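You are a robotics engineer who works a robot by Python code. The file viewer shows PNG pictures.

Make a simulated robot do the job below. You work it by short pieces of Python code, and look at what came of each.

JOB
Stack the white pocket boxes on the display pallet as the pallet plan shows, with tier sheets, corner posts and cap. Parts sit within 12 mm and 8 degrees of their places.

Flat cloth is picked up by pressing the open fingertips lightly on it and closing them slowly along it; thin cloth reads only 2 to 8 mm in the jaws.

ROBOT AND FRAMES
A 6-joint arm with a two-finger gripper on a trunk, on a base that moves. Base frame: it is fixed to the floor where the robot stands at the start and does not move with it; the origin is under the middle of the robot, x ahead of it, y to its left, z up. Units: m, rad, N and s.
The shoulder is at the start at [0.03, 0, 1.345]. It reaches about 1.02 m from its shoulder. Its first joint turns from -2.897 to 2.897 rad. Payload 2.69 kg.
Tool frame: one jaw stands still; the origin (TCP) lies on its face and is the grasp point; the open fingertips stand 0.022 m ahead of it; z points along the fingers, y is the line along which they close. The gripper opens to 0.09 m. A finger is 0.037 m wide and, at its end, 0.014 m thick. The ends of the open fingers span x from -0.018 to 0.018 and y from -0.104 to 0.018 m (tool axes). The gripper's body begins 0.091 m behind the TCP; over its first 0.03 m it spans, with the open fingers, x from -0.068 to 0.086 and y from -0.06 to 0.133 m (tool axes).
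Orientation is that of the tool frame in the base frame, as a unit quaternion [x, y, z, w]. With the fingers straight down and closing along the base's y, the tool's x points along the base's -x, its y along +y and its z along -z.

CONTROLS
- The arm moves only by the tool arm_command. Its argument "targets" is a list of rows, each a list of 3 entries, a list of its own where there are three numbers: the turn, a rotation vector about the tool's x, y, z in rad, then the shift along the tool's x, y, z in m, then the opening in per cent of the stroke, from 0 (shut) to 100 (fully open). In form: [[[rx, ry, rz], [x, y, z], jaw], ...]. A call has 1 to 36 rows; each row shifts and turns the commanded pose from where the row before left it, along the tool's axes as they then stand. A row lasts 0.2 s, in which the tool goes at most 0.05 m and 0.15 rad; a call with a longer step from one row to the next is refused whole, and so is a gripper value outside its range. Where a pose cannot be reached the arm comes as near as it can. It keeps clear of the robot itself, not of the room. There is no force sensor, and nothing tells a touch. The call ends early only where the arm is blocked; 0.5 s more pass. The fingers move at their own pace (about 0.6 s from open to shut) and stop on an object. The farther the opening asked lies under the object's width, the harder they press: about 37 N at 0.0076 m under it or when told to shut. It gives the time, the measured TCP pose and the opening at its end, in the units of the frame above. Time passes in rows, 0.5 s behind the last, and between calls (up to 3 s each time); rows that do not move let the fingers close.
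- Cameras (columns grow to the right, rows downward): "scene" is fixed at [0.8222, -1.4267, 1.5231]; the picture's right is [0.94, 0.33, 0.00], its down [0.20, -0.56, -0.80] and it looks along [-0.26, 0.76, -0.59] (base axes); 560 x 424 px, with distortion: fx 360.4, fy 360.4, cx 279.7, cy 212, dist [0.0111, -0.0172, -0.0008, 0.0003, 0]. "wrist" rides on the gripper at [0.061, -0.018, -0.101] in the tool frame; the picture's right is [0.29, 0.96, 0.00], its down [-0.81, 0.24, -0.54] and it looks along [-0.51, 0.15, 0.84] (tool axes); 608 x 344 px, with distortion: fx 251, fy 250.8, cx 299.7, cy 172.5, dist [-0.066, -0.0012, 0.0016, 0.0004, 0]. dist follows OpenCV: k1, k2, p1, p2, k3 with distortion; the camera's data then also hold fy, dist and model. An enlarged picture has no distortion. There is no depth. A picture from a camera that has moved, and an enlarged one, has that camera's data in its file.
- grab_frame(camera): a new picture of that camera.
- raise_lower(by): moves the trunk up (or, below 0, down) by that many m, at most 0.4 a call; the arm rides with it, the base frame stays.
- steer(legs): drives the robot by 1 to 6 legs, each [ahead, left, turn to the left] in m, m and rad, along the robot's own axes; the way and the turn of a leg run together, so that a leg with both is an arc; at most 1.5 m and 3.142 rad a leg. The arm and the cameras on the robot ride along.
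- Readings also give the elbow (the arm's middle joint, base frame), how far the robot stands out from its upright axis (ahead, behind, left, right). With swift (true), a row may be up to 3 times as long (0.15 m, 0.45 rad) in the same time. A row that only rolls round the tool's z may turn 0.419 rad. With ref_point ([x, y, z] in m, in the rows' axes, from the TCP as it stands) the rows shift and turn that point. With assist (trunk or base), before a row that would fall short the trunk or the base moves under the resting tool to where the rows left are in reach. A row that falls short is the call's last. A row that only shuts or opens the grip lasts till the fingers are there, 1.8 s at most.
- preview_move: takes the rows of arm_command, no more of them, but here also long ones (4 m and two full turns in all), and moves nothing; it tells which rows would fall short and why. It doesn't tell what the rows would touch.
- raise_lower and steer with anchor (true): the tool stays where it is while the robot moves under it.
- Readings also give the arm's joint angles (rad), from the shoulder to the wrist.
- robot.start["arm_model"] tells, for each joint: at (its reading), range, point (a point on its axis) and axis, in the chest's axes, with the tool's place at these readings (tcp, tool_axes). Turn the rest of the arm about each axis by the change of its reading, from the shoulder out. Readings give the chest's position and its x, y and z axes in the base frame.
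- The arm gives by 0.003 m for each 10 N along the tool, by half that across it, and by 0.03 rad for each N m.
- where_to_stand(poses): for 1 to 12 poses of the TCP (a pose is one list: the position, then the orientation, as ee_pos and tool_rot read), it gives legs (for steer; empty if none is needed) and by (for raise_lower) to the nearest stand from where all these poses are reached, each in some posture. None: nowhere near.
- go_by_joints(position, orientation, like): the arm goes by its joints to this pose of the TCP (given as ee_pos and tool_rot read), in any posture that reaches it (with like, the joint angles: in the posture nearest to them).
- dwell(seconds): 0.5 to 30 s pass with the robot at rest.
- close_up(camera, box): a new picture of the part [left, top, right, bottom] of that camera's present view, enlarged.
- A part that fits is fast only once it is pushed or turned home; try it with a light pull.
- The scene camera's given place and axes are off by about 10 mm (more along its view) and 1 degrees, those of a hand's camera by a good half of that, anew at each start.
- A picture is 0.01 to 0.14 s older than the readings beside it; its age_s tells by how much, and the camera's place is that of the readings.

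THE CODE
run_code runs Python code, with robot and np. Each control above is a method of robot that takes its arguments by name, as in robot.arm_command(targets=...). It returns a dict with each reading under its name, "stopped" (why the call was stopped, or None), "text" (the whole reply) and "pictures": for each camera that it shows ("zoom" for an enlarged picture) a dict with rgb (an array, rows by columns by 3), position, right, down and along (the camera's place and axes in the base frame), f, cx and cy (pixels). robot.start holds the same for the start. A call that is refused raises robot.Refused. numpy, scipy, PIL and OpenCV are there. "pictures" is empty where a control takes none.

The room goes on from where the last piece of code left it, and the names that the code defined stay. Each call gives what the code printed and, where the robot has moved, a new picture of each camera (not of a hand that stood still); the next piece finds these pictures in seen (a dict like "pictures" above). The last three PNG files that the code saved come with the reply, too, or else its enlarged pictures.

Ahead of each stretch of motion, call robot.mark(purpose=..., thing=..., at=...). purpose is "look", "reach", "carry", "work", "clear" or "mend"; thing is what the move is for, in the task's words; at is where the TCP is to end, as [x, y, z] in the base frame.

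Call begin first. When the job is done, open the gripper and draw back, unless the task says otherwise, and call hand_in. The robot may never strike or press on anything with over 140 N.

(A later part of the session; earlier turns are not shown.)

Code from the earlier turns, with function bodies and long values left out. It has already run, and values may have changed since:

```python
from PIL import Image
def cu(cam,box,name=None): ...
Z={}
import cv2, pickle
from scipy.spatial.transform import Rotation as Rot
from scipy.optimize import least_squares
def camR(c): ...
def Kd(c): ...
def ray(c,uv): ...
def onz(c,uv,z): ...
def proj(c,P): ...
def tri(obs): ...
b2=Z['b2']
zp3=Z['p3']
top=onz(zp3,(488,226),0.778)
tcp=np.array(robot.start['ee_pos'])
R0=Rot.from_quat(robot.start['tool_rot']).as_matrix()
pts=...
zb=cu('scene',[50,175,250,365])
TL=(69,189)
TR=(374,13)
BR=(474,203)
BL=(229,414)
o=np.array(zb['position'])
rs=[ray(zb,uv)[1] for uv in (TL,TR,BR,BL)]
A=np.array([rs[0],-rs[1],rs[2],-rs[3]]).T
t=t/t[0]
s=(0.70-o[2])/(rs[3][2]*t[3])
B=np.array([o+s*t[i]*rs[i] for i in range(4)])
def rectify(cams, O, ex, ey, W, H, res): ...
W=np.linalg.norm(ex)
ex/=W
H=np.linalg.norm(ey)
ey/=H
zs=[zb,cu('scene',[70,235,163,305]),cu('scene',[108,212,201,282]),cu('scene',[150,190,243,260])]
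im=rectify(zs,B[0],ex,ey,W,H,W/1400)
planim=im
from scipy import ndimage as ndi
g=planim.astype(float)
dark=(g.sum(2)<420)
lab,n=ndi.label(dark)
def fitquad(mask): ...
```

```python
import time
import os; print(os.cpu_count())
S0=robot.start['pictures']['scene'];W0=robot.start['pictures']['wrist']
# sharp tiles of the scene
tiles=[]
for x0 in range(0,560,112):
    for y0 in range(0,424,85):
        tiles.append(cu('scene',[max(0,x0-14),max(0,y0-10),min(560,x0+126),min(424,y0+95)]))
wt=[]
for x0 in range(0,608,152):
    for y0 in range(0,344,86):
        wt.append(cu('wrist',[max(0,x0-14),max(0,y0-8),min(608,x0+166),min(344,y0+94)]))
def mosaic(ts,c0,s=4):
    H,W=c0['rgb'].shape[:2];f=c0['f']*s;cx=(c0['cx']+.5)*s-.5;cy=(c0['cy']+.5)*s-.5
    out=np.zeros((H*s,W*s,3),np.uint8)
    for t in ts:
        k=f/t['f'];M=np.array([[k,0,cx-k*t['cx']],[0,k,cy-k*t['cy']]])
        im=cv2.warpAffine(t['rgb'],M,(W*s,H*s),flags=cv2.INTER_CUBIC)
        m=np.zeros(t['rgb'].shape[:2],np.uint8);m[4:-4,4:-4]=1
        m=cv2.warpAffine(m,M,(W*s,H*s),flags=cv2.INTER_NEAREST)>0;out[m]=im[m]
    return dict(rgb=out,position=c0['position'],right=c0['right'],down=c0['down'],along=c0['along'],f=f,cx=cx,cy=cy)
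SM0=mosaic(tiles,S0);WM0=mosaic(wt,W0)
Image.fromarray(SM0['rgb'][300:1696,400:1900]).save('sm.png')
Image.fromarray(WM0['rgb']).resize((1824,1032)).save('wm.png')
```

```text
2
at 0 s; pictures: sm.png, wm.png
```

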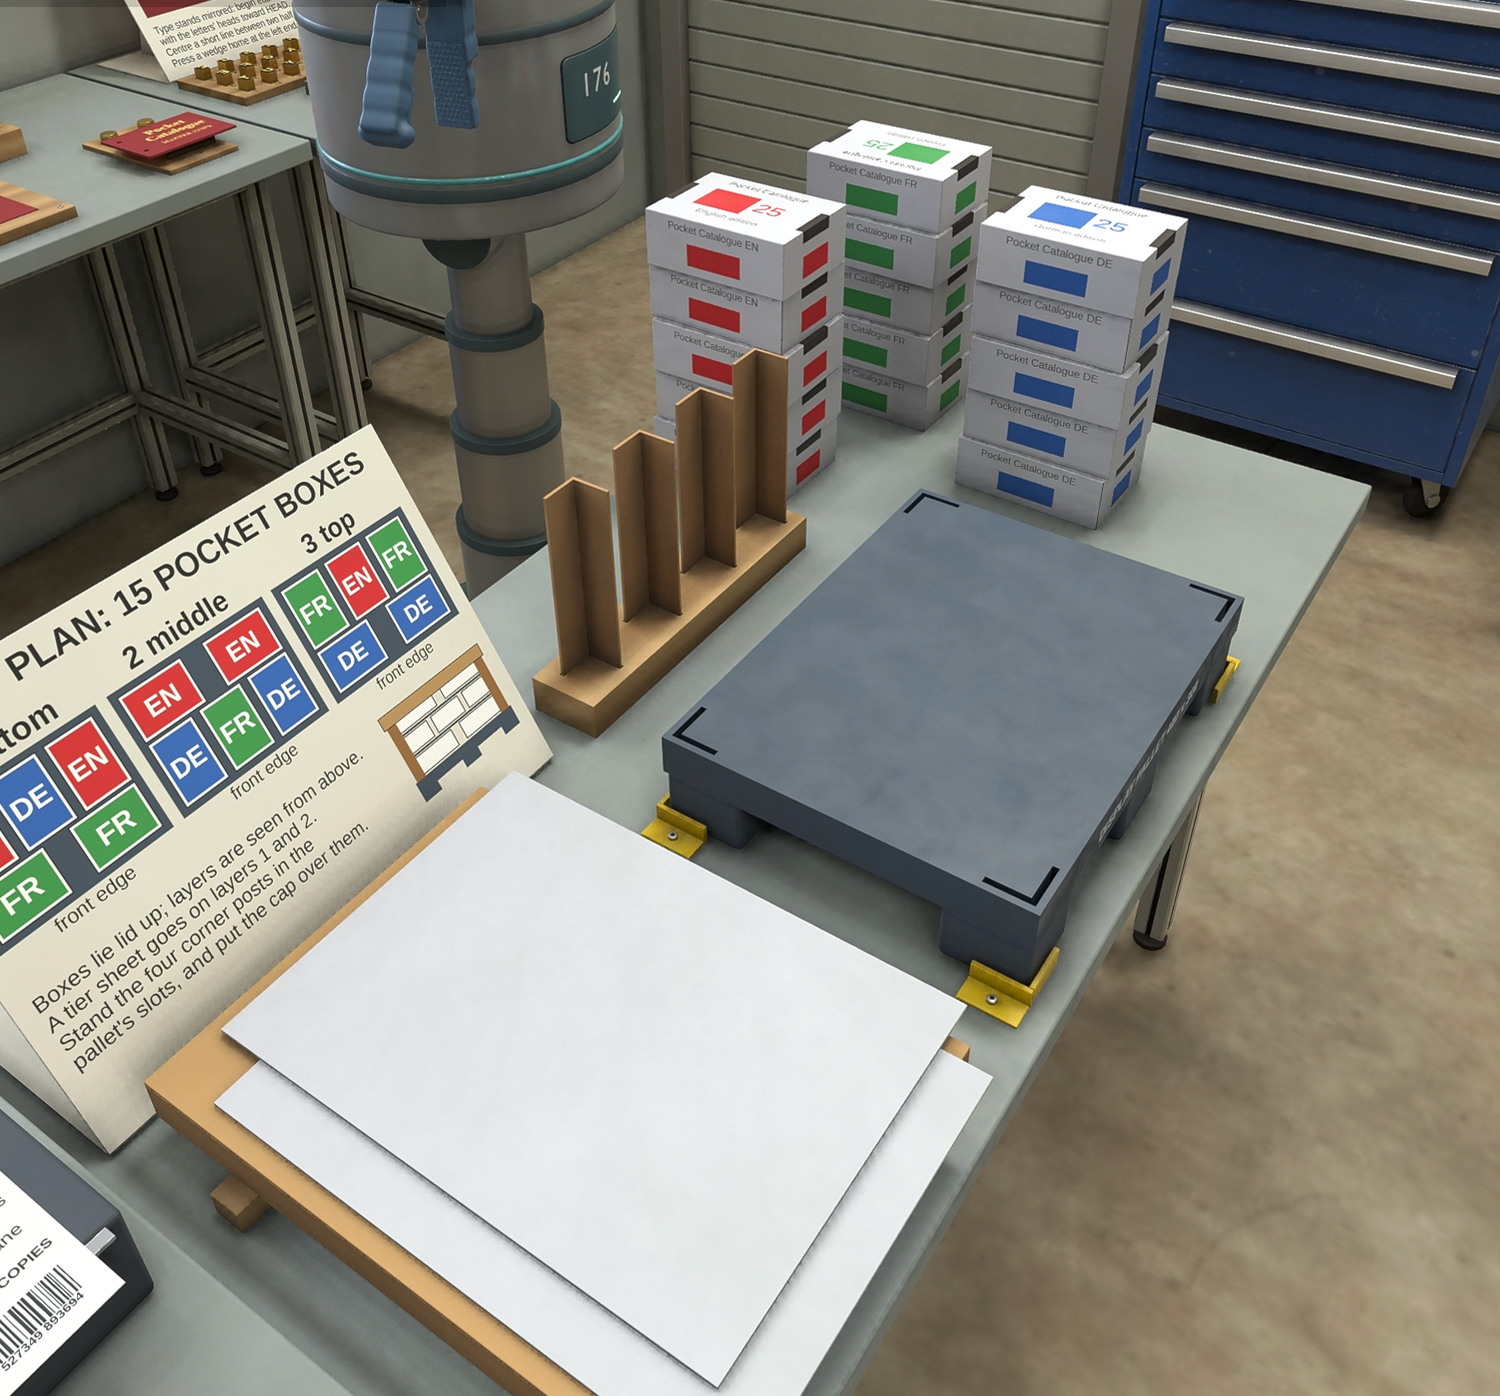

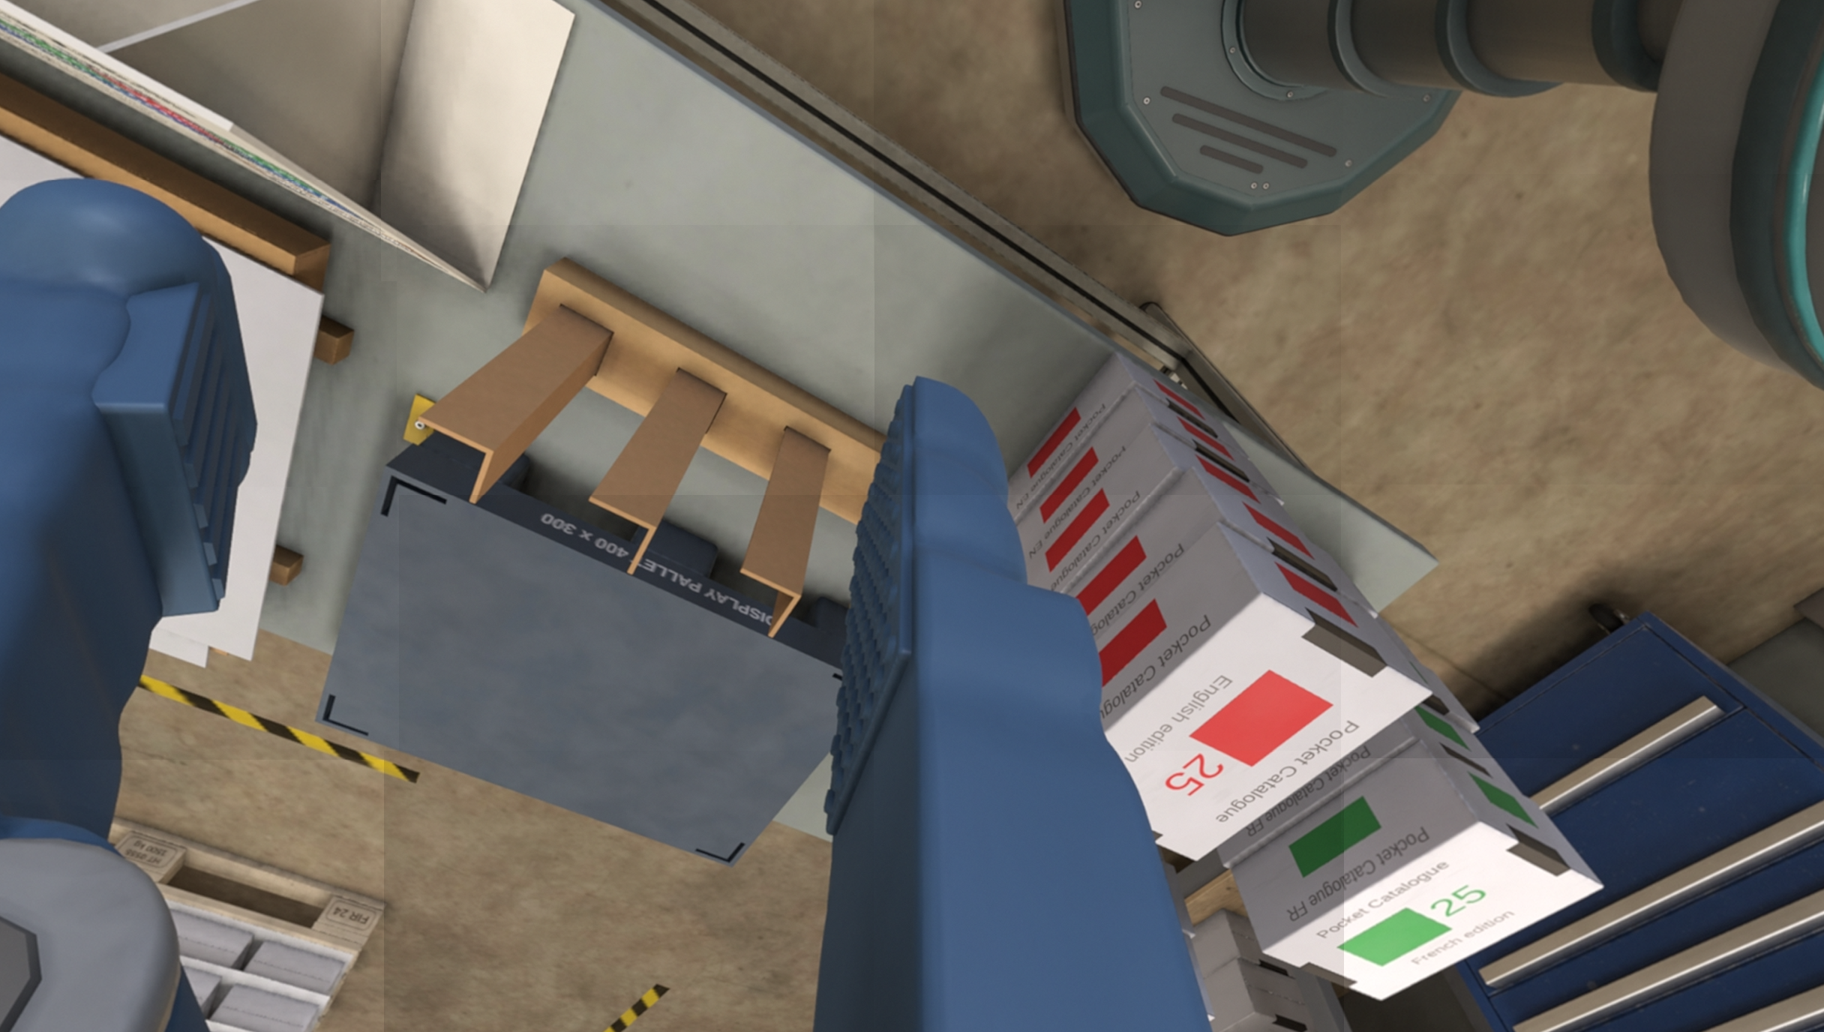

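```python
def adj(c,d):
    c=dict(c);R=camR(c);U,_,Vt=np.linalg.svd(R);R=Rot.from_rotvec(d[3:]).as_matrix()@U@Vt
    c['position']=np.array(c['position'])+d[:3];c['right'],c['down'],c['along']=R.T;return c
def pin(c,P):
    Q=(np.atleast_2d(P)-c['position'])@camR(c);return Q[:,:2]/Q[:,2:]*c['f']+[c['cx'],c['cy']]
def Rz(a): return Rot.from_rotvec([0,0,a]).as_matrix()
S=lambda x,y:('s',np.array([x+400.,y+300.]))
Wp=lambda x,y:('w',np.array([x,y])*4/3)
P0=dict(px=.725,py=-.55,pz=.778,pa=-.255,zt=.71,L=.155,W=.11,H=.056,
 ENu=-.39,ENv=.3,ENa=0,FRu=-.33,FRv=.48,FRa=0,DEu=-.09,DEv=.35,DEa=0,
 ENbu=-.39,ENbv=.3,FRbu=-.33,FRbv=.48,DEbu=-.09,DEbv=.35,
 qu=-.3,qv=-.12,qd=.09,qz=.9,ql=.04,qa=0,ru0=-.32,ru1=-.25,rv0=-.18,rv1=.18,rz=.735,
 su=-.03,sv=-.42,sa=0,sL=.37,sW=.27,sz=.76,s2u=0,s2v=-.46,s2a=0,cu0=-.24,cv0=-.6,cv1=-.29,
 tu0=-.5,tu1=.2,tv1=.55,ta=0,bu=-.25,bv=-.22,wu=-.12,wv=-.22,e1=-.2,e2=.3,e3=-.6)
keys=list(P0)
def model(p):
    T=lambda u,v,z:np.array([p['px'],p['py'],0])+Rz(p['pa'])@np.array([u,v,z])
    O=[]
    def add(P,*obs):
        for o in obs:O.append((P,o))
    z=p['pz'];zt=p['zt']
    add(T(-.15,-.2,z),S(662,739),Wp(387,467));add(T(.15,-.2,z),S(1039,917),Wp(317,722));add(T(.15,.2,z),S(1244,597),Wp(734,866));add(T(-.15,.2,z),S(923,488))
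    def rc(u,v,a,L,W,z,su,sv):
        d=Rz(a)@np.array([su*L/2,sv*W/2,0]);return T(u+d[0],v+d[1],z)
    bx=lambda n,su,sv:rc(p[n+'u'],p[n+'v'],p[n+'a'],p['L'],p['W'],zt+5*p['H'],su,sv)
    bb=lambda n,su,sv:rc(p[n+'bu'],p[n+'bv'],0,p['L'],p['W'],zt,su,sv)
    add(bx('EN',-1,-1),S(646,210),Wp(1259,595));add(bx('EN',-1,1),S(711,173),Wp(1431,691));add(bx('EN',1,1),S(846,203),Wp(1197,859));add(bx('EN',1,-1),S(783,244))
    add(bx('FR',-1,-1),S(807,152),Wp(1485,821));add(bx('FR',-1,1),S(861,120),Wp(1603,886));add(bx('FR',1,1),S(991,146),Wp(1382,1000));add(bx('FR',1,-1),S(941,182),Wp(1262,951))
    add(bx('DE',-1,-1),S(982,224));add(bx('DE',-1,1),S(1033,186));add(bx('DE',1,1),S(1189,217));add(bx('DE',1,-1),S(1146,258))
    add(bb('DE',-1,-1),S(955,483));add(bb('DE',1,-1),S(1098,529));add(bb('DE',1,1),S(1139,484));add(bb('FR',1,-1),S(924,430));add(bb('EN',-1,-1),Wp(1118,353));add(bb('EN',1,1),S(835,462))
    po=[[(S(575,478),Wp(489,452)),(S(543,497),Wp(420,419)),(S(610,493),Wp(474,502))],[(S(641,430),Wp(654,529)),(S(613,448),Wp(591,499)),(S(676,443),Wp(632,573))],[(S(700,387),Wp(799,597)),(S(676,402),Wp(742,572)),(S(733,398),Wp(773,636))],[(S(756,349),),(S(733,363),),(S(788,358),)]]
    for i in range(4):
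        u=p['qu']-p['qa']*i*p['qd'];v=p['qv']+i*p['qd']
        add(T(u,v,p['qz']),*po[i][0]);add(T(u,v-p['ql'],p['qz']),*po[i][1]);add(T(u+p['ql'],v,p['qz']),*po[i][2])
    add(T(p['ru0'],p['rv0'],p['rz']),S(534,678),Wp(545,271));add(T(p['ru1'],p['rv0'],p['rz']),S(597,707));add(T(p['ru1'],p['rv0'],zt),S(597,738));add(T(p['ru0'],p['rv0'],zt),S(537,708),Wp(566,258));add(T(p['ru1'],p['rv1'],p['rz']),S(807,517));add(T(p['ru1'],p['rv1'],zt),S(805,546))
    add(T(p['bu'],p['bv'],zt),S(552,759),Wp(486,291));add(T(p['wu'],p['wv'],zt+.005),S(672,836),Wp(420,425))
    s1=lambda a,b:rc(p['su'],p['sv'],p['sa'],p['sL'],p['sW'],p['sz'],a,b);s2=lambda a,b:rc(p['s2u'],p['s2v'],p['s2a'],p['sL'],p['sW'],p['sz']-.003,a,b)
    add(s1(-1,1),S(514,772),Wp(323,294));add(s1(1,1),S(966,1007),Wp(251,659));add(s1(1,-1),S(719,1386));add(s1(-1,-1),S(222,1029));add(s2(1,1),S(993,1077),Wp(206,666));add(s2(-1,-1),S(215,1103))
    add(T(p['cu0'],p['cv1'],p['sz']-.006),S(484,787),Wp(297,256));add(T(p['cu0'],p['cv0'],p['sz']-.006),S(145,1083))
    add(T(p['tu1'],p['tv1'],zt),S(1371,487));add(T(p['tu0'],p['tv1'],zt),Wp(1438,562));add(T(p['tu0'],p['e1'],zt),Wp(600,3));add(T(p['tu1'],p['e3'],zt),S(883,1393))
    add(tcp+R0@np.array([0,0,.022]),S(459,127))
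    return O
def res(x):
    p=dict(zip(keys,x[12:]));C={'s':adj(SM0,x[:6]),'w':adj(WM0,x[6:12])}
    r=[(pin(C[k],P)[0]-uv)/2 for P,(k,uv) in model(p)]
    pr=[x[:3]/.01,x[3:6]/.017,x[6:9]/.005,x[9:12]/.009,(x[12:]-np.array(list(P0.values())))/.3,np.array([p[n+a]-p[n+'b'+a] for n in('EN','FR','DE') for a in 'uv'])/.004]
    return np.concatenate(r+pr)
sol=least_squares(res,np.r_[np.zeros(12),list(P0.values())],loss='soft_l1',f_scale=2)
PM=dict(zip(keys,sol.x[12:]));print(sol.x[:12]);print({k:round(v,4) for k,v in PM.items()})
n=len(model(PM));rr=sol.fun[:2*n].reshape(-1,2)*2;print(np.sqrt((rr**2).mean()),[(i,r.round(0)) for i,r in enumerate(rr) if np.abs(r).max()>5])
dS=sol.x[:6]
```

```text
[-0.0054 -0.0009  0.009   0.0112  0.0172  0.0078 -0.0034 -0.0016  0.0001 -0.0084 -0.0097  0.0025]
{'px': np.float64(0.7019), 'py': np.float64(-0.5522), 'pz': np.float64(0.8041), 'pa': np.float64(-0.257), 'zt': np.float64(0.7212), 'L': np.float64(0.1546), 'W': np.float64(0.1092), 'H': np.float64(0.0567), 'ENu': np.float64(-0.3828), 'ENv': np.float64(0.2618), 'ENa': np.float64(0.0098), 'FRu': np.float64(-0.3348), 'FRv': np.float64(0.4744), 'FRa': np.float64(-0.0093), 'DEu': np.float64(-0.1014), 'DEv': np.float64(0.4026), 'DEa': np.float64(0.011), 'ENbu': np.float64(-0.3861), 'ENbv': np.float64(0.2647), 'FRbu': np.float64(-0.3338), 'FRbv': np.float64(0.476), 'DEbu': np.float64(-0.1018), 'DEbv': np.float64(0.3998), 'qu': np.float64(-0.2968), 'qv': np.float64(-0.1093), 'qd': np.float64(0.0854), 'qz': np.float64(0.9306), 'ql': np.float64(0.0342), 'qa': np.float64(-0.0007), 'ru0': np.float64(-0.3148), 'ru1': np.float64(-0.2493), 'rv0': np.float64(-0.1601), 'rv1': np.float64(0.1649), 'rz': np.float64(0.7555), 'su': np.float64(-0.0519), 'sv': np.float64(-0.4062), 'sa': np.float64(-0.0027),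 'sL': np.float64(0.3715), 'sW': np.float64(0.2707), 'sz': np.float64(0.78), 's2u': np.float64(-0.017), 's2v': np.float64(-0.4409), 's2a': np.float64(-0.0), 'cu0': np.float64(-0.2502), 'cv0': np.float64(-0.5901), 'cv1': np.float64(-0.2914), 'tu0': np.float64(-0.4677), 'tu1': np.float64(0.1904), 'tv1': np.float64(0.5698), 'ta': np.float64(-0.0), 'bu': np.float64(-0.2632), 'bv': np.float64(-0.2011), 'wu': np.float64(-0.1327), 'wv': np.float64(-0.2162), 'e1': np.float64(-0.1898), 'e2': np.float64(0.3), 'e3': np.float64(-0.4748)}
1.6340782195944719 [(77, array([13.,  4.]))]
at 0 s; pictures: none, as the robot has not moved
```

```python
Sc=adj(SM0,sol.x[:6]);Wc=adj(WM0,sol.x[6:12])
PAL=dict(x=PM['px'],y=PM['py'],a=PM['pa'],z=PM['pz'])
def T2W(p): p=np.array(p,float);return p@Rz(PAL['a']).T+[PAL['x'],PAL['y'],0]
def W2T(p): p=np.array(p,float);return (p-[PAL['x'],PAL['y'],0])@Rz(PAL['a'])
eu=Rz(PAL['a'])[:,0];ev=Rz(PAL['a'])[:,1]
# floor map: columns = u from -1.8 to 1.6 ; rows = v from 2.4 down to -1.2
im=rectify([Wc,Sc],T2W([-1.8,2.4,0]),eu,-ev,3.4,3.6,0.004)
im2=rectify([Wc],T2W([-1.8,2.4,0]),eu,-ev,3.4,3.6,0.004)
def grid(im,u0,v0,res,step=0.5):
    im=im.copy()
    for u in np.arange(np.ceil(u0/step)*step,u0+im.shape[1]*res,step):
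        x=int((u-u0)/res);cv2.line(im,(x,0),(x,im.shape[0]),(255,255,0),1);cv2.putText(im,'%.2f'%u,(x+2,12),0,.4,(255,255,0))
    for v in np.arange(np.floor(v0/step)*step,v0-im.shape[0]*res,-step):
        y=int((v0-v)/res);cv2.line(im,(0,y),(im.shape[1],y),(255,255,0),1);cv2.putText(im,'%.2f'%v,(2,y-2),0,.4,(255,255,0))
    return im
Image.fromarray(np.hstack([grid(im,-1.8,2.4,.004),grid(im2,-1.8,2.4,.004)])).save('floor.png')
for nm,uv in [('cab wheel',(1825,815)),('leg',(1550,1245))]: print(nm,W2T(onz(Sc,uv,0)))
print('bench leg',W2T(onz(Sc,(483*4,236*4),0)), 'robot',W2T([0,0,0]))
```

```text
cab wheel [0.1468 1.7614 0.    ]
leg [0.0843 0.5155 0.    ]
bench leg [0.3829 1.4611 0.    ] robot [-0.8192  0.3556  0.    ]
at 0 s; pictures: floor.png
```

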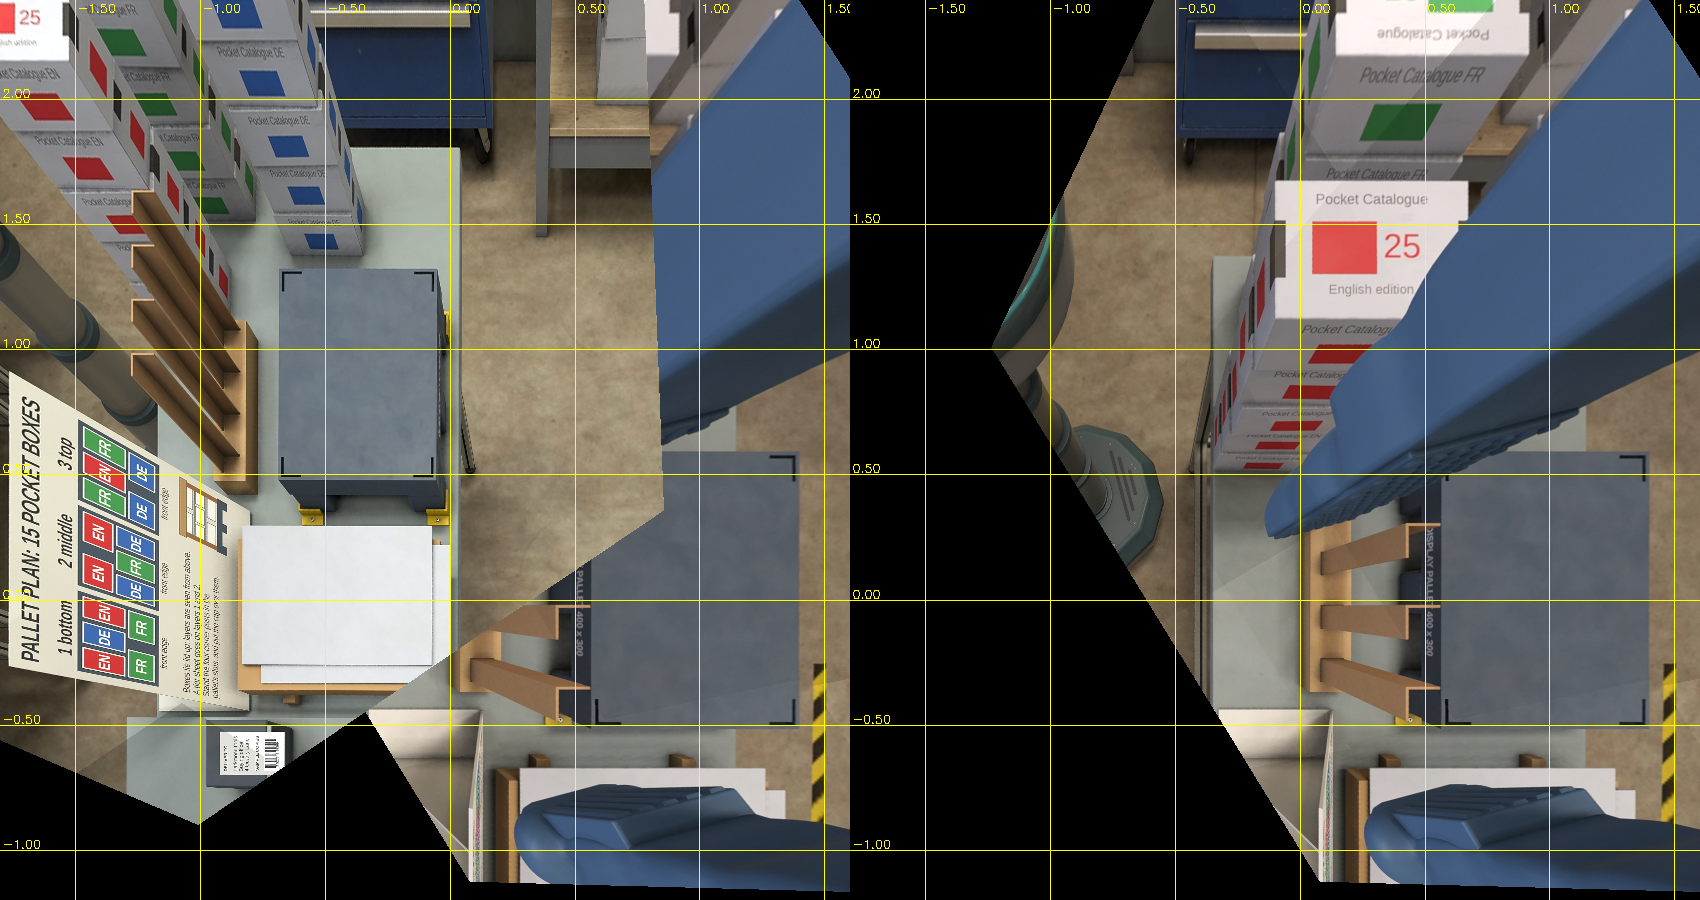

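```python
def in_tool(c,tcp,R):
    c=dict(c);c['position']=R.T@(np.array(c['position'])-tcp)
    for k in('right','down','along'):c[k]=R.T@np.array(c[k])
    return c
Wt=in_tool(WM0,tcp,R0);print(Wt['position'],Wt['right'],Wt['down'],Wt['along'])
def onplane(c,uv,n,d):
    o,v=ray(c,uv);n=np.array(n,float);return o+v*(d-o@n)/(v@n)
k=4/3
print('fixed pad corners on y=0')
for uv in [(912,385),(908,652),(832,835),(918,378)]: print(uv,onplane(Wt,np.array(uv)*k,[0,1,0],0))
for xx in (0.012,0.015,0.018):
    print('moving pad on x=',xx,[onplane(Wt,np.array(uv)*k,[1,0,0],xx) for uv in [(197,285),(168,405),(95,400),(130,298)]],[onplane(Wt,np.array(uv)*k,[1,0,0],-xx) for uv in [(218,607),(256,425)]])
print('pivot',onplane(Wt,np.array((15*4,315*4)),[1,0,0],0.022))
# side view of the gripper on the plane x=0.015
im=rectify([Wt],np.array([0.015,-0.14,0.05]),np.array([0,1.,0]),np.array([0,0,-1.]),0.2,0.17,0.0002)
def grid2(im,x0,y0,res,step,sy=-1):
    im=im.copy()
    for u in np.arange(np.ceil(x0/step)*step,x0+im.shape[1]*res,step):
        x=int(round((u-x0)/res));cv2.line(im,(x,0),(x,im.shape[0]),(255,255,0),1);cv2.putText(im,'%d'%round(u*1000),(x+2,12),0,.4,(255,255,0))
    for v in np.arange(np.floor(y0/step)*step,y0-im.shape[0]*res,-step):
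        y=int(round((y0-v)/res));cv2.line(im,(0,y),(im.shape[1],y),(255,255,0),1);cv2.putText(im,'%d'%round(v*1000),(2,y-2),0,.4,(255,255,0))
    return im
Image.fromarray(grid2(im,-0.14,0.05,0.0002,0.02)).save('jaw.png')
```

```text
[ 0.0598 -0.0185 -0.101 ] [0.2878 0.9577 0.0022] [-0.8084  0.2442 -0.5356] [-0.5134  0.1523  0.8446]
fixed pad corners on y=0
(912, 385) [0.0053 0.     0.0392]
(908, 652) [ 0.001   0.     -0.0335]
(832, 835) [-0.0369  0.     -0.0329]
(918, 378) [0.0089 0.     0.0341]
moving pad on x= 0.012 [array([ 0.012 , -0.0921, -0.0103]), array([ 0.012 , -0.0766, -0.0353]), array([ 0.012 , -0.0812, -0.0372]), array([ 0.012 , -0.0938, -0.0173])] [array([-0.012 , -0.0752, -0.0366]), array([-0.012 , -0.0945, -0.002 ])]
moving pad on x= 0.015 [array([ 0.015 , -0.0875, -0.016 ]), array([ 0.015 , -0.0729, -0.0394]), array([ 0.015 , -0.0773, -0.0412]), array([ 0.015 , -0.089 , -0.0226])] [array([-0.015 , -0.0776, -0.0339]), array([-0.015 , -0.0976,  0.0022])]
moving pad on x= 0.018 [array([ 0.018 , -0.0828, -0.0217]), array([ 0.018 , -0.0693, -0.0435]), array([ 0.018 , -0.0733, -0.0452]), array([ 0.018 , -0.0843, -0.0279])] [array([-0.018 , -0.08  , -0.0312]), array([-0.018 , -0.1008,  0.0063])]
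pivot [ 0.022  -0.0417 -0.0853]
at 0 s; pictures: jaw.png
```

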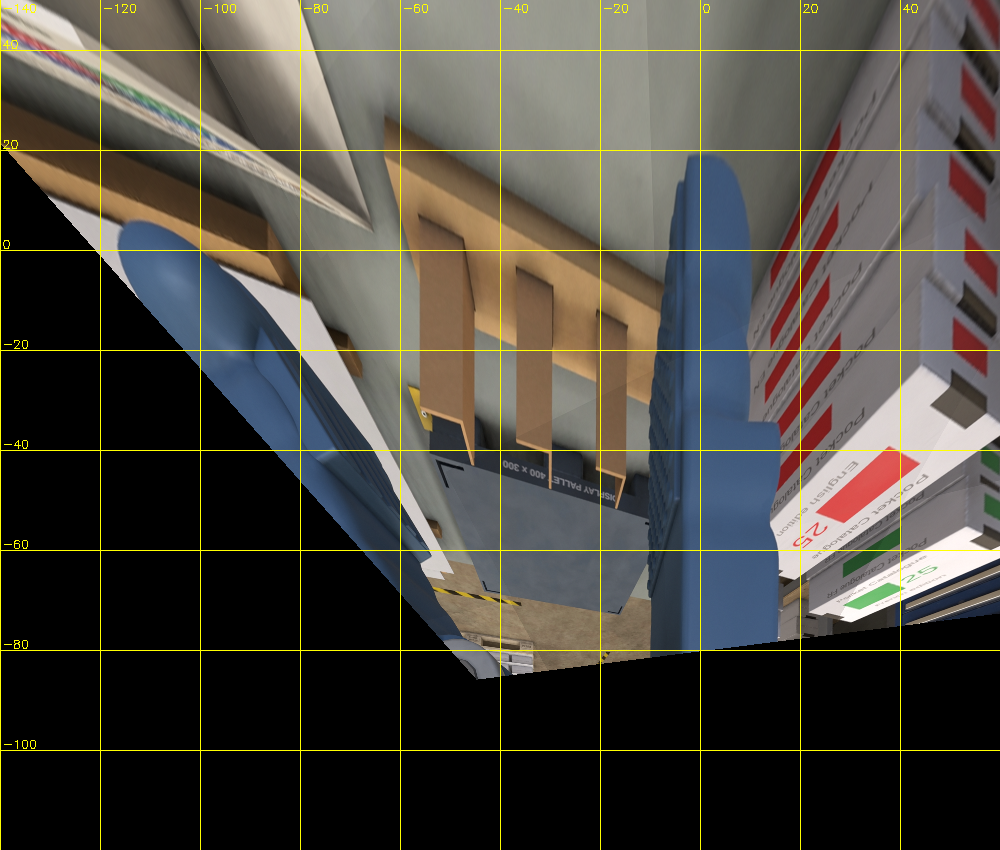

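```python
AM=robot.start['arm_model'];JI=[0,1,3,4,5,6]
q_at=np.array(AM['at'])[JI];Jp=np.array(AM['point'])[JI];Ja=np.array(AM['axis'])[JI];Ja/=np.linalg.norm(Ja,axis=1)[:,None];Jr=np.array(AM['range'])[JI]
Tp0=np.array(AM['tcp']);TR0=Rot.from_matrix(np.array(AM['tool_axes']).T).as_matrix()
def rodr(a,t):
    K=np.array([[0,-a[2],a[1]],[a[2],0,-a[0]],[-a[1],a[0],0]]);return np.eye(3)+np.sin(t)*K+(1-np.cos(t))*K@K
def fk(q):
    R=np.eye(3);p=np.zeros(3);P=[];A=[]
    for i in range(6):
        P.append(R@Jp[i]+p);A.append(R@Ja[i]);Ri=rodr(Ja[i],q[i]-q_at[i]);p=p+R@(Jp[i]-Ri@Jp[i]);R=R@Ri
    return R@Tp0+p,R@TR0,np.array(P),np.array(A)
def logR(R): return Rot.from_matrix(R).as_rotvec()
def ik(p,R,q,n=60):
    q=np.array(q,float)
    for _ in range(n):
        p1,R1,P,A=fk(q);e=np.r_[p-p1,0.3*logR(R@R1.T)]
        if np.linalg.norm(e)<2e-5:break
        J=np.vstack([np.cross(A,p1-P).T,0.3*A.T]);dq=J.T@np.linalg.solve(J@J.T+1e-5*np.eye(6),e)
        m=np.abs(dq).max();q=np.clip(q+dq*min(1,.3/m),Jr[:,0],Jr[:,1])
    return q,np.linalg.norm(e)
# table-frame orientation of the tool: th = side the hand comes from (0 front, 90 +v end, 180 back), pitch down, roll (0: fixed jaw below)
def Rt(th,pitch=0,roll=0):
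    th,pitch,roll=np.radians([th,pitch,roll])
    R=np.array([[0,0,-1],[1,0,0],[0,-1,0.]])
    return Rz(th)@R@rodr([1,0,0],-pitch)@Rz(roll)
print(Rt(0),Rt(0,90))
def chest(stand): # stand=(u,v,heading deg in table frame,z)
    return np.array([stand[0],stand[1],stand[3]]),Rz(np.radians(stand[2]))
def allik(p,R,stand):
    c,Rc=chest(stand);pl=Rc.T@(np.array(p)-c);Rl=Rc.T@R;w=pl-Rl[:,2]*.238;out=[]
    for j5 in(-2,-.7,.7,2):
        for j6 in(-1,1):
            for j7 in(-2,0,2):
                q,e=ik(pl,Rl,[-np.arctan2(w[1],w[0]),.9,1.4,j5,j6,j7],40)
                if e<1e-4 and not any(np.abs(q-o).max()<.02 for o in out):out.append(q)
    return out
for nm,p,R,st in [('ENhook',(-.285,.263,1.0),Rt(180,90),(-.65,.88,-90,1.2)),('ENpre',(-.545,.263,.945),Rt(180),(-.65,.88,-90,1.2)),('ENgrip',(-.49,.263,.945),Rt(180),(-.65,.88,-90,1.2)),
  ('place',(.18,-.128,.804),Rt(0),(.62,.35,-90,1.2)),('push',(.03,-.128,.845),Rt(0,55),(.62,.35,-90,1.2))]:
    print(nm,[np.degrees(q).round(0) for q in allik(p,R,st)])
g4=in_tool(adj(Z['g4'],dS),tcp,R0)
im=rectify([in_tool(Sc,tcp,R0)],np.array([0,-0.14,0.05]),np.array([0,1.,0]),np.array([0,0,-1.]),0.36,0.36,0.0005)
Image.fromarray(grid2(im,-0.14,0.05,0.0005,0.04)).save('jaw.png')
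```

```text
[[ 0.  0. -1.]
 [ 1.  0.  0.]
 [ 0. -1.  0.]] [[ 0.  1. -0.]
 [ 1.  0.  0.]
 [ 0. -0. -1.]]
ENhook [array([ -32.,   55.,   68.,    0.,   58., -149.])]
ENpre [array([  13.,   76.,   78., -102.,  -96.,  -64.]), array([ 13.,  76.,  78.,  78.,  96., 116.])]
ENgrip [array([  8.,  75.,  80., -97., -93., -65.]), array([  8.,  75.,  80.,  83.,  93., 115.])]
place [array([ 24.,  89.,  84.,  66., -87., -97.]), array([  24.,   89.,   84., -114.,   87.,   83.])]
push [array([ 45.,  68.,  77., -70.,  25.,  17.]), array([  45.,   68.,   77.,  110.,  -25., -163.])]
at 0 s; pictures: jaw.png
```

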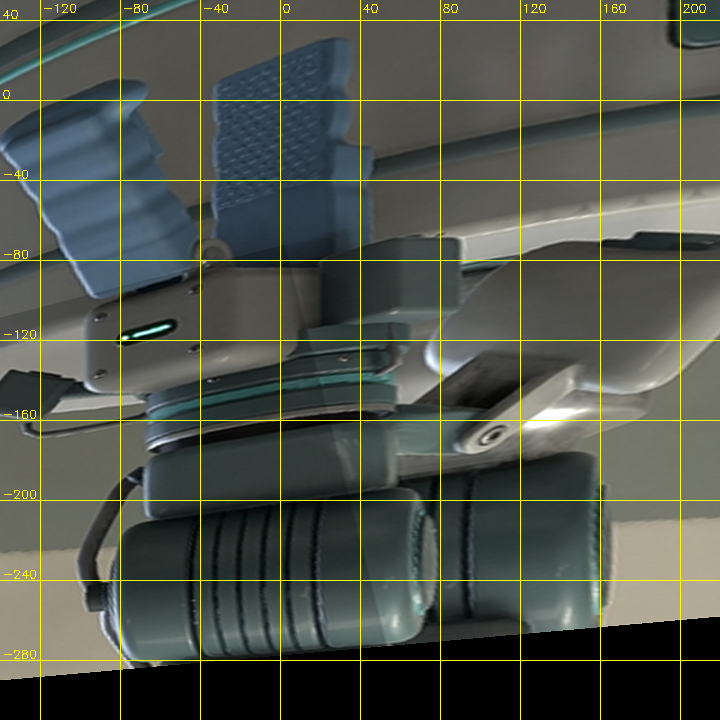

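```python
ST=dict(robot.start)
def upd(r):
    for k,v in r.items():
        if k not in('pictures','text'):ST[k]=v
    if r.get('stopped'):print('STOPPED',r['stopped'])
    return r
def cur():
    return W2T(ST['ee_pos']),Rz(PAL['a']).T@Rot.from_quat(ST['tool_rot']).as_matrix()
def curq(): return np.array(ST['joint angles'])[JI]
def curstand():
    c=W2T(ST['chest position']);return (c[0],c[1],np.degrees(ST['robot x, y, heading'][2]-PAL['a']),c[2])
def angs(R,guess):
    g=np.array(guess,float)
    return least_squares(lambda a:np.r_[logR(Rt(*a).T@R),[0,0,1e-4]*(a-g)],g).x
def traj(start,wps,dt=.2):
    # start/wp: [u,v,z,th,pitch,roll,jaw]; wp=(vec,speed 0..1,blend s)
    X=[np.array(start,float)]+[np.array(w[0],float) for w in wps];T=[]
    for i,w in enumerate(wps):
        d=X[i+1]-X[i]
        if len(w)>3: T.append(w[3]);continue
        ang=sum(np.linalg.norm(logR(Rt(*(X[i][3:6]+d[3:6]*k/8)).T@Rt(*(X[i][3:6]+d[3:6]*(k+1)/8)))) for k in range(8))
        T.append(max(np.linalg.norm(d[:3])/(.24*w[1]),ang/.72,abs(d[6])/150,.2))
    V=[np.zeros(7)]+[(X[i+1]-X[i])/T[i] for i in range(len(T))]+[np.zeros(7)]
    B=[min(.3,T[0])]+[max(w[2],1e-3) for w in wps];B[-1]=min(.4,T[-1])
    tk=np.r_[0,np.cumsum(T)]+B[0]/2;tot=tk[-1]+B[-1]/2;n=int(np.ceil(tot/dt-1e-6));ts=np.arange(1,n+1)*tot/n
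    out=np.tile(X[0],(n,1))
    for i in range(len(X)):
        s=ts-tk[i];b=B[i];f=np.where(s<-b/2,0,np.where(s>b/2,s,(s+b/2)**2/(2*b)));out+=f[:,None]*(V[i+1]-V[i])
    return out
def torows(tr,p0,R0_):
    rows=[];p,R=p0,R0_
    for x in tr:
        R1=Rt(*x[3:6]);rows.append([logR(R.T@R1).tolist(),(R.T@(x[:3]-p)).tolist(),float(np.clip(x[6],0,100))]);p,R=x[:3],R1
    return rows
def boxpts(x,y,z,s=.012):
    g=[np.linspace(a,b,max(2,int(np.ceil((b-a)/s))+1)) for a,b in(x,y,z)];P=np.array(np.meshgrid(*g)).reshape(3,-1).T
    lo=np.array([x[0],y[0],z[0]]);hi=np.array([x[1],y[1],z[1]]);return P[(np.isclose(P,lo)|np.isclose(P,hi)).any(1)]
GP=dict(fixed=np.vstack([boxpts((-.018,.018),(0,.014),(-.034,.022)),boxpts((-.018,.018),(0,.021),(-.091,-.034))]),body=boxpts((-.068,.05),(-.06,.04),(-.16,-.091),.02),cam=boxpts((.045,.092),(-.04,.005),(-.14,-.091),.02),block=boxpts((-.04,.04),(.04,.14),(-.19,-.091),.02))
MJ=boxpts((-.018,.018),(-.022,0),(-.06,.03))
def mjaw(jaw):
    a=np.radians(33)*jaw/100;pv=np.array([0,0,-.155]);return (MJ-pv)@rodr([1,0,0],a).T+pv
def sdist(P,b):
    c,h,a=b[0],b[1],b[2];Q=(P-c)@Rz(a)
    if len(b)>3:Q=Q@b[3]
    d=np.abs(Q)-h;return np.linalg.norm(np.maximum(d,0),axis=1)+np.minimum(d.max(1),0)
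def aabb(u,v,z): lo=np.array([u[0],v[0],z[0]]);hi=np.array([u[1],v[1],z[1]]);return((lo+hi)/2,(hi-lo)/2,0)
BL,BW,BH=.155,.109,.0567;ZT=.721
BOX={}
for nme in('EN','FR','DE'):
    for k in range(1,6):BOX[nme+str(k)]=[PM[nme+'u'],PM[nme+'v'],ZT+(5-k)*BH,0.]  # u,v,bottom z,yaw rad
EXTRA={}
def env():
    E=dict(table=aabb((-.468,.19),(-.63,.57),(ZT-.06,ZT)),pallet=aabb((-.15,.15),(-.2,.2),(ZT,PAL['z'])),rack=aabb((-.315,-.249),(-.16,.165),(ZT,ZT+.035)),posts=aabb((-.298,-.262),(-.144,.148),(ZT,ZT+.21)),
      board=aabb((-.46,-.34),(-.6,-.2),(ZT,1.0)),board2=aabb((-.34,-.26),(-.6,-.2),(ZT,.87)),cap=aabb((-.25,.17),(-.6,-.27),(ZT,ZT+.06)))
    for k,b in BOX.items():E[k]=(np.array([b[0],b[1],b[2]+BH/2]),np.array([BL,BW,BH])/2,b[3])
    E.update(EXTRA);return {k:v for k,v in E.items() if v is not None}
def simulate(tr,stand,q,held=None,skip=(),thr=.025,verbose=True,coll=True):
    c,Rc=chest(stand);E={k:v for k,v in env().items() if k not in skip};Q=[];worst={};err=0
    for i,x in enumerate(tr):
        R=Rt(*x[3:6]);q,e=ik(Rc.T@(x[:3]-c),Rc.T@R,q);err=max(err,e);Q.append(q)
        if not coll:continue
        P=fk(q)[2]@Rc.T+c
        parts={k:(v@R.T+x[:3],0) for k,v in GP.items()};parts['moving']=(mjaw(x[6])@R.T+x[:3],0)
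        parts['wrist']=(P[4:5],.075);parts['neck']=(np.linspace(P[4],x[:3]-.16*R[:,2],4),.042);parts['fore']=(np.linspace(P[2],P[4],10),.06);parts['upper']=(np.linspace(P[1],P[2],10),.08)
        if held is not None:parts['held']=(held@R.T+x[:3],0)
        for k,(pts,r) in parts.items():
            m=pts.mean(0,keepdims=True);rad=np.linalg.norm(pts-m,axis=1).max()+r+thr
            for n,b in E.items():
                if np.linalg.norm(m[0]-b[0])>rad+np.linalg.norm(b[1]):continue
                d=sdist(pts,b).min()-r
                if d<thr and d<worst.get((k,n),(9,))[0]:worst[(k,n)]=(d,i)
    Q=np.array(Q);mar=np.minimum(Q-Jr[:,0],Jr[:,1]-Q).min(0);step=np.abs(np.diff(Q,axis=0)).max() if len(Q)>1 else 0
    if verbose:
        print(len(tr),'rows err %.4f'%err,'q_end',np.degrees(Q[-1]).round(0),'margins',np.degrees(mar).round(0),'min|j6| %.0f'%np.degrees(np.abs(Q[:,4]).min()),'maxstep %.2f'%step)
        if worst:print('   near:',', '.join('%s-%s %.0fmm@%d'%(k[0],k[1],v[0]*1000,v[1]) for k,v in sorted(worst.items(),key=lambda t:t[1][0])))
    return Q,err,mar,step,worst
def score(poses,stand,sign=-1):
    out=[]
    c,Rc=chest(stand)
    for x in poses:
        R=Rt(*x[3:6]);pl=Rc.T@(np.array(x[:3])-c);Rl=Rc.T@R;q=aik(pl,Rl,sign)
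        if q is None:return -99,None
        out.append(q)
    Q=np.array(out);mar=np.minimum(Q-Jr[:,0],Jr[:,1]-Q);mar[:,2]=np.minimum(Q[:,2]-.35,Jr[2,1]-Q[:,2])
    return np.degrees(min(mar[:,1:].min(),np.abs(Q[:,4]).min()-.15)),np.degrees(Q).round(0)
SH=np.array([.0282,.003,.0007]);L1=np.linalg.norm(Jp[2]-Jp[1]);L2=np.linalg.norm(Jp[4]-Jp[2])
def aik(p,R,sign):
    w=p-R[:,2]*.238-SH;d=np.linalg.norm(w)
    if d>L1+L2-1e-3 or d<.1:return None
    j1=-np.arctan2(w[1],w[0]);j4=np.pi-np.arccos((L1*L1+L2*L2-d*d)/(2*L1*L2));j2=np.arctan2(np.hypot(w[0],w[1]),w[2])-np.arccos((L1*L1+d*d-L2*L2)/(2*L1*d))
    q=np.array([j1,j2-(np.arctan2(np.hypot(*(Jp[2]-Jp[1])[:2]),(Jp[2]-Jp[1])[2])-q_at[1]),j4-(np.arccos((Jp[2]-Jp[1])@(Jp[4]-Jp[2])/L1/L2)-q_at[2]),0,0,0])
    _,R1,P,A=fk(q);F=np.array([np.cross(A[4],A[3]),A[4],A[3]]).T;M=F.T@R@R1.T@F
    a,b,c=Rot.from_matrix(M).as_euler('ZYZ')
    if sign<0:a,b,c=a+np.pi,-b,c+np.pi
    q[3:]=(np.array([a,b,c])+np.pi)%(2*np.pi)-np.pi;return q
print(np.degrees(aik(Tp0,TR0,1)),np.degrees(q_at),L1,L2)
zb=BOX['EN1'][2]
poses=[[-.28,.262,zb+BH,180,68,0],[-.335,.262,zb+BH,180,68,0],[-.55,.262,zb,180,0,0],[-.49,.262,zb,180,0,0]]
for zc in(1.345,1.25):
  for st in[(-.8,.7),(-.75,.8),(-.7,.85),(-.6,.88),(-.5,.9)]:
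    s,Q=score(poses,(*st,14.7,zc));print(zc,st,round(s),None if Q is None else Q[:,2:].tolist())
```

```text
[ 64.9457  26.8575 119.8959  -0.0102  33.1838 -64.9442] [ 64.9201  26.8603 119.8903  -0.0201  33.18   -64.9098] 0.40757748956486795 0.3764556414771865
1.345 (-0.8, 0.7) 13 [[88.0, -136.0, -24.0, 3.0], [96.0, -128.0, -22.0, -10.0], [92.0, -92.0, -90.0, -90.0], [92.0, -84.0, -90.0, -89.0]]
1.345 (-0.75, 0.8) 20 [[76.0, -144.0, -33.0, 4.0], [83.0, -140.0, -31.0, -5.0], [71.0, -96.0, -92.0, -73.0], [72.0, -90.0, -90.0, -74.0]]
1.345 (-0.7, 0.85) 17 [[71.0, -147.0, -37.0, 1.0], [77.0, -144.0, -36.0, -6.0], [55.0, -100.0, -95.0, -63.0], [58.0, -95.0, -92.0, -64.0]]
1.345 (-0.6, 0.88) 10 [[74.0, -146.0, -39.0, -8.0], [78.0, -145.0, -39.0, -14.0], [30.0, -104.0, -103.0, -48.0], [40.0, -101.0, -98.0, -53.0]]
1.345 (-0.5, 0.9) -99 None
1.25 (-0.8, 0.7) 19 [[91.0, -145.0, -29.0, 13.0], [99.0, -140.0, -27.0, 4.0], [104.0, -92.0, -90.0, -89.0], [104.0, -84.0, -90.0, -89.0]]
1.25 (-0.75, 0.8) 14 [[79.0, -150.0, -38.0, 10.0], [86.0, -147.0, -37.0, 3.0], [85.0, -96.0, -92.0, -73.0], [86.0, -90.0, -90.0, -74.0]]
1.25 (-0.7, 0.85) 13 [[74.0, -151.0, -43.0, 6.0], [80.0, -149.0, -42.0, -0.0], [71.0, -100.0, -95.0, -64.0], [73.0, -95.0, -92.0, -65.0]]
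1.25 (-0.6, 0.88) 14 [[77.0, -150.0, -45.0, -3.0], [81.0, -149.0, -45.0, -9.0], [55.0, -105.0, -101.0, -55.0], [60.0, -102.0, -97.0, -57.0]]
1.25 (-0.5, 0.9) 1 [[78.0, -150.0, -48.0, -11.0], [80.0, -150.0, -48.0, -16.0], [21.0, -105.0, -111.0, -37.0], [40.0, -106.0, -105.0, -47.0]]
at 0 s; pictures: none, as the robot has not moved
```

```python
VIEWS=[]
def legs_to(pts):
    u,v,h,_=curstand();L=[]
    for (u1,v1,h1) in pts:
        t=np.radians(h1-h);d=Rz(np.radians(h)+t/2).T@np.array([u1-u,v1-v,0])/np.sinc(t/2/np.pi)
        L.append([float(d[0]),float(d[1]),float(t)]);u,v,h=u1,v1,h1
    return L
def show():
    p,R=cur();print('t',ST['time'],'tcp',p,'ang',angs(R,CMD[3:6]).round(2),'w',ST['width'],'q',np.degrees(curq()).round(0),'stand',np.round(curstand(),3))
def drive(pts,anchor=False):
    h0=curstand()[2];r=upd(robot.steer(legs=legs_to(pts),**({'anchor':True} if anchor else {})))
    if not anchor:CMD[3]+=curstand()[2]-h0
    show();return r
def mark(purpose,thing,at): robot.mark(purpose=purpose,thing=thing,at=[float(x) for x in T2W(at[:3])])
CMD=np.r_[cur()[0],angs(cur()[1],(105,90,0)),100];print(CMD)
mark('reach','top EN pocket box',[-.28,.262,1.005])
r=drive([(-.75,.80,5)]);print(r['text'])
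```

```text
[ -0.4953   0.0103   1.1565 111.4645  90.1273   6.7374 100.    ]
t 3.1 tcp [-0.4911  0.4078  1.1578] ang [101.82  90.11   6.5 ] w 0.0901 q [ 65.  27. 120.  -0.  33. -65.] stand [-0.753  0.799  5.56   1.344]
time: 3.1
ee_pos: [0.3306, -0.0329, 1.1578]
tool_rot: [0.082, 0.997, 0.001, 0.0]
width: 0.0901
joint angles: [1.133, 0.469, 0.0, 2.093, -0.002, 0.579, -1.131]
elbow: [0.2657, 0.1979, 1.6867]
trunk travel left (down, up): [-0.413, 0.127]
robot x, y, heading: [0.1751, 0.4146, -0.16]
stands out: [0.307, 0.27, 0.27, 0.523]
chest position: [0.1767, 0.4119, 1.3438]
chest axes: [[0.9867, -0.1623, -0.0015], [0.1623, 0.9867, 0.0019], [0.0012, -0.0022, 1.0]]
at 3 s; pictures: scene, wrist
```

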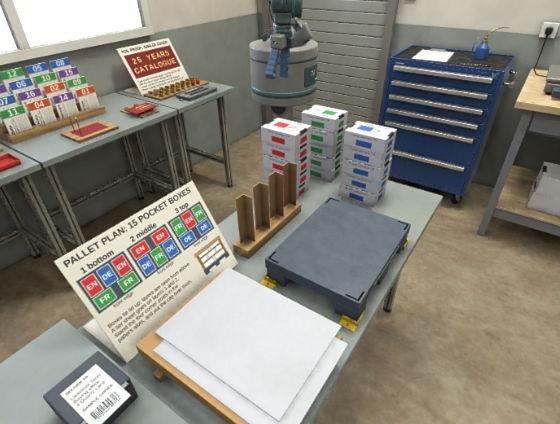

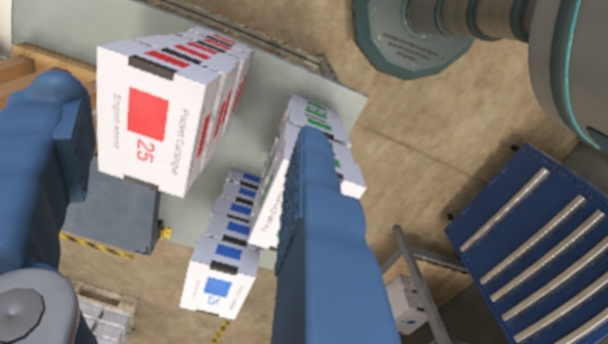

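```python
def wmos():
    ts=[cu('wrist',[max(0,x0-10),max(0,y0-6),min(608,x0+162),min(344,y0+92)]) for x0 in range(0,608,152) for y0 in range(0,344,86)]
    m=mosaic(ts,{**ts[0],'rgb':W0['rgb'],'f':W0['f'],'cx':W0['cx'],'cy':W0['cy']});p,R=np.array(ST['ee_pos']),Rot.from_quat(ST['tool_rot']).as_matrix()
    m['tcp']=p;m['R']=R;m['width']=ST['width'];return m
def smos(box=(112,0,476,424)):
    ts=[]
    for x0 in range(box[0],box[2],122):
        for y0 in range(box[1],box[3],92):
            x=min(max(0,x0-6),560-134);y=min(max(0,y0-5),424-102);ts.append(cu('scene',[x,y,x+134,y+102]))
    m=mosaic(ts,S0);m['tcp']=np.array(ST['ee_pos']);m['R']=Rot.from_quat(ST['tool_rot']).as_matrix();m['width']=ST['width'];return m
t0=time.time();WM1=wmos();SM1=smos((200,0,440,180));print(time.time()-t0)
Image.fromarray(WM1['rgb'][:,:1600]).save('wm.png')
Image.fromarray(SM1['rgb'][0:480,900:1400]).resize((1000,960),Image.BICUBIC).save('sm.png')
print(in_tool(WM1,WM1['tcp'],WM1['R'])['position'],in_tool(WM1,WM1['tcp'],WM1['R'])['along'])
```

```text
15.864891290664673
[ 0.0617 -0.0181 -0.0998] [-0.5109  0.1544  0.8456]
at 3 s; pictures: wm.png, sm.png
```

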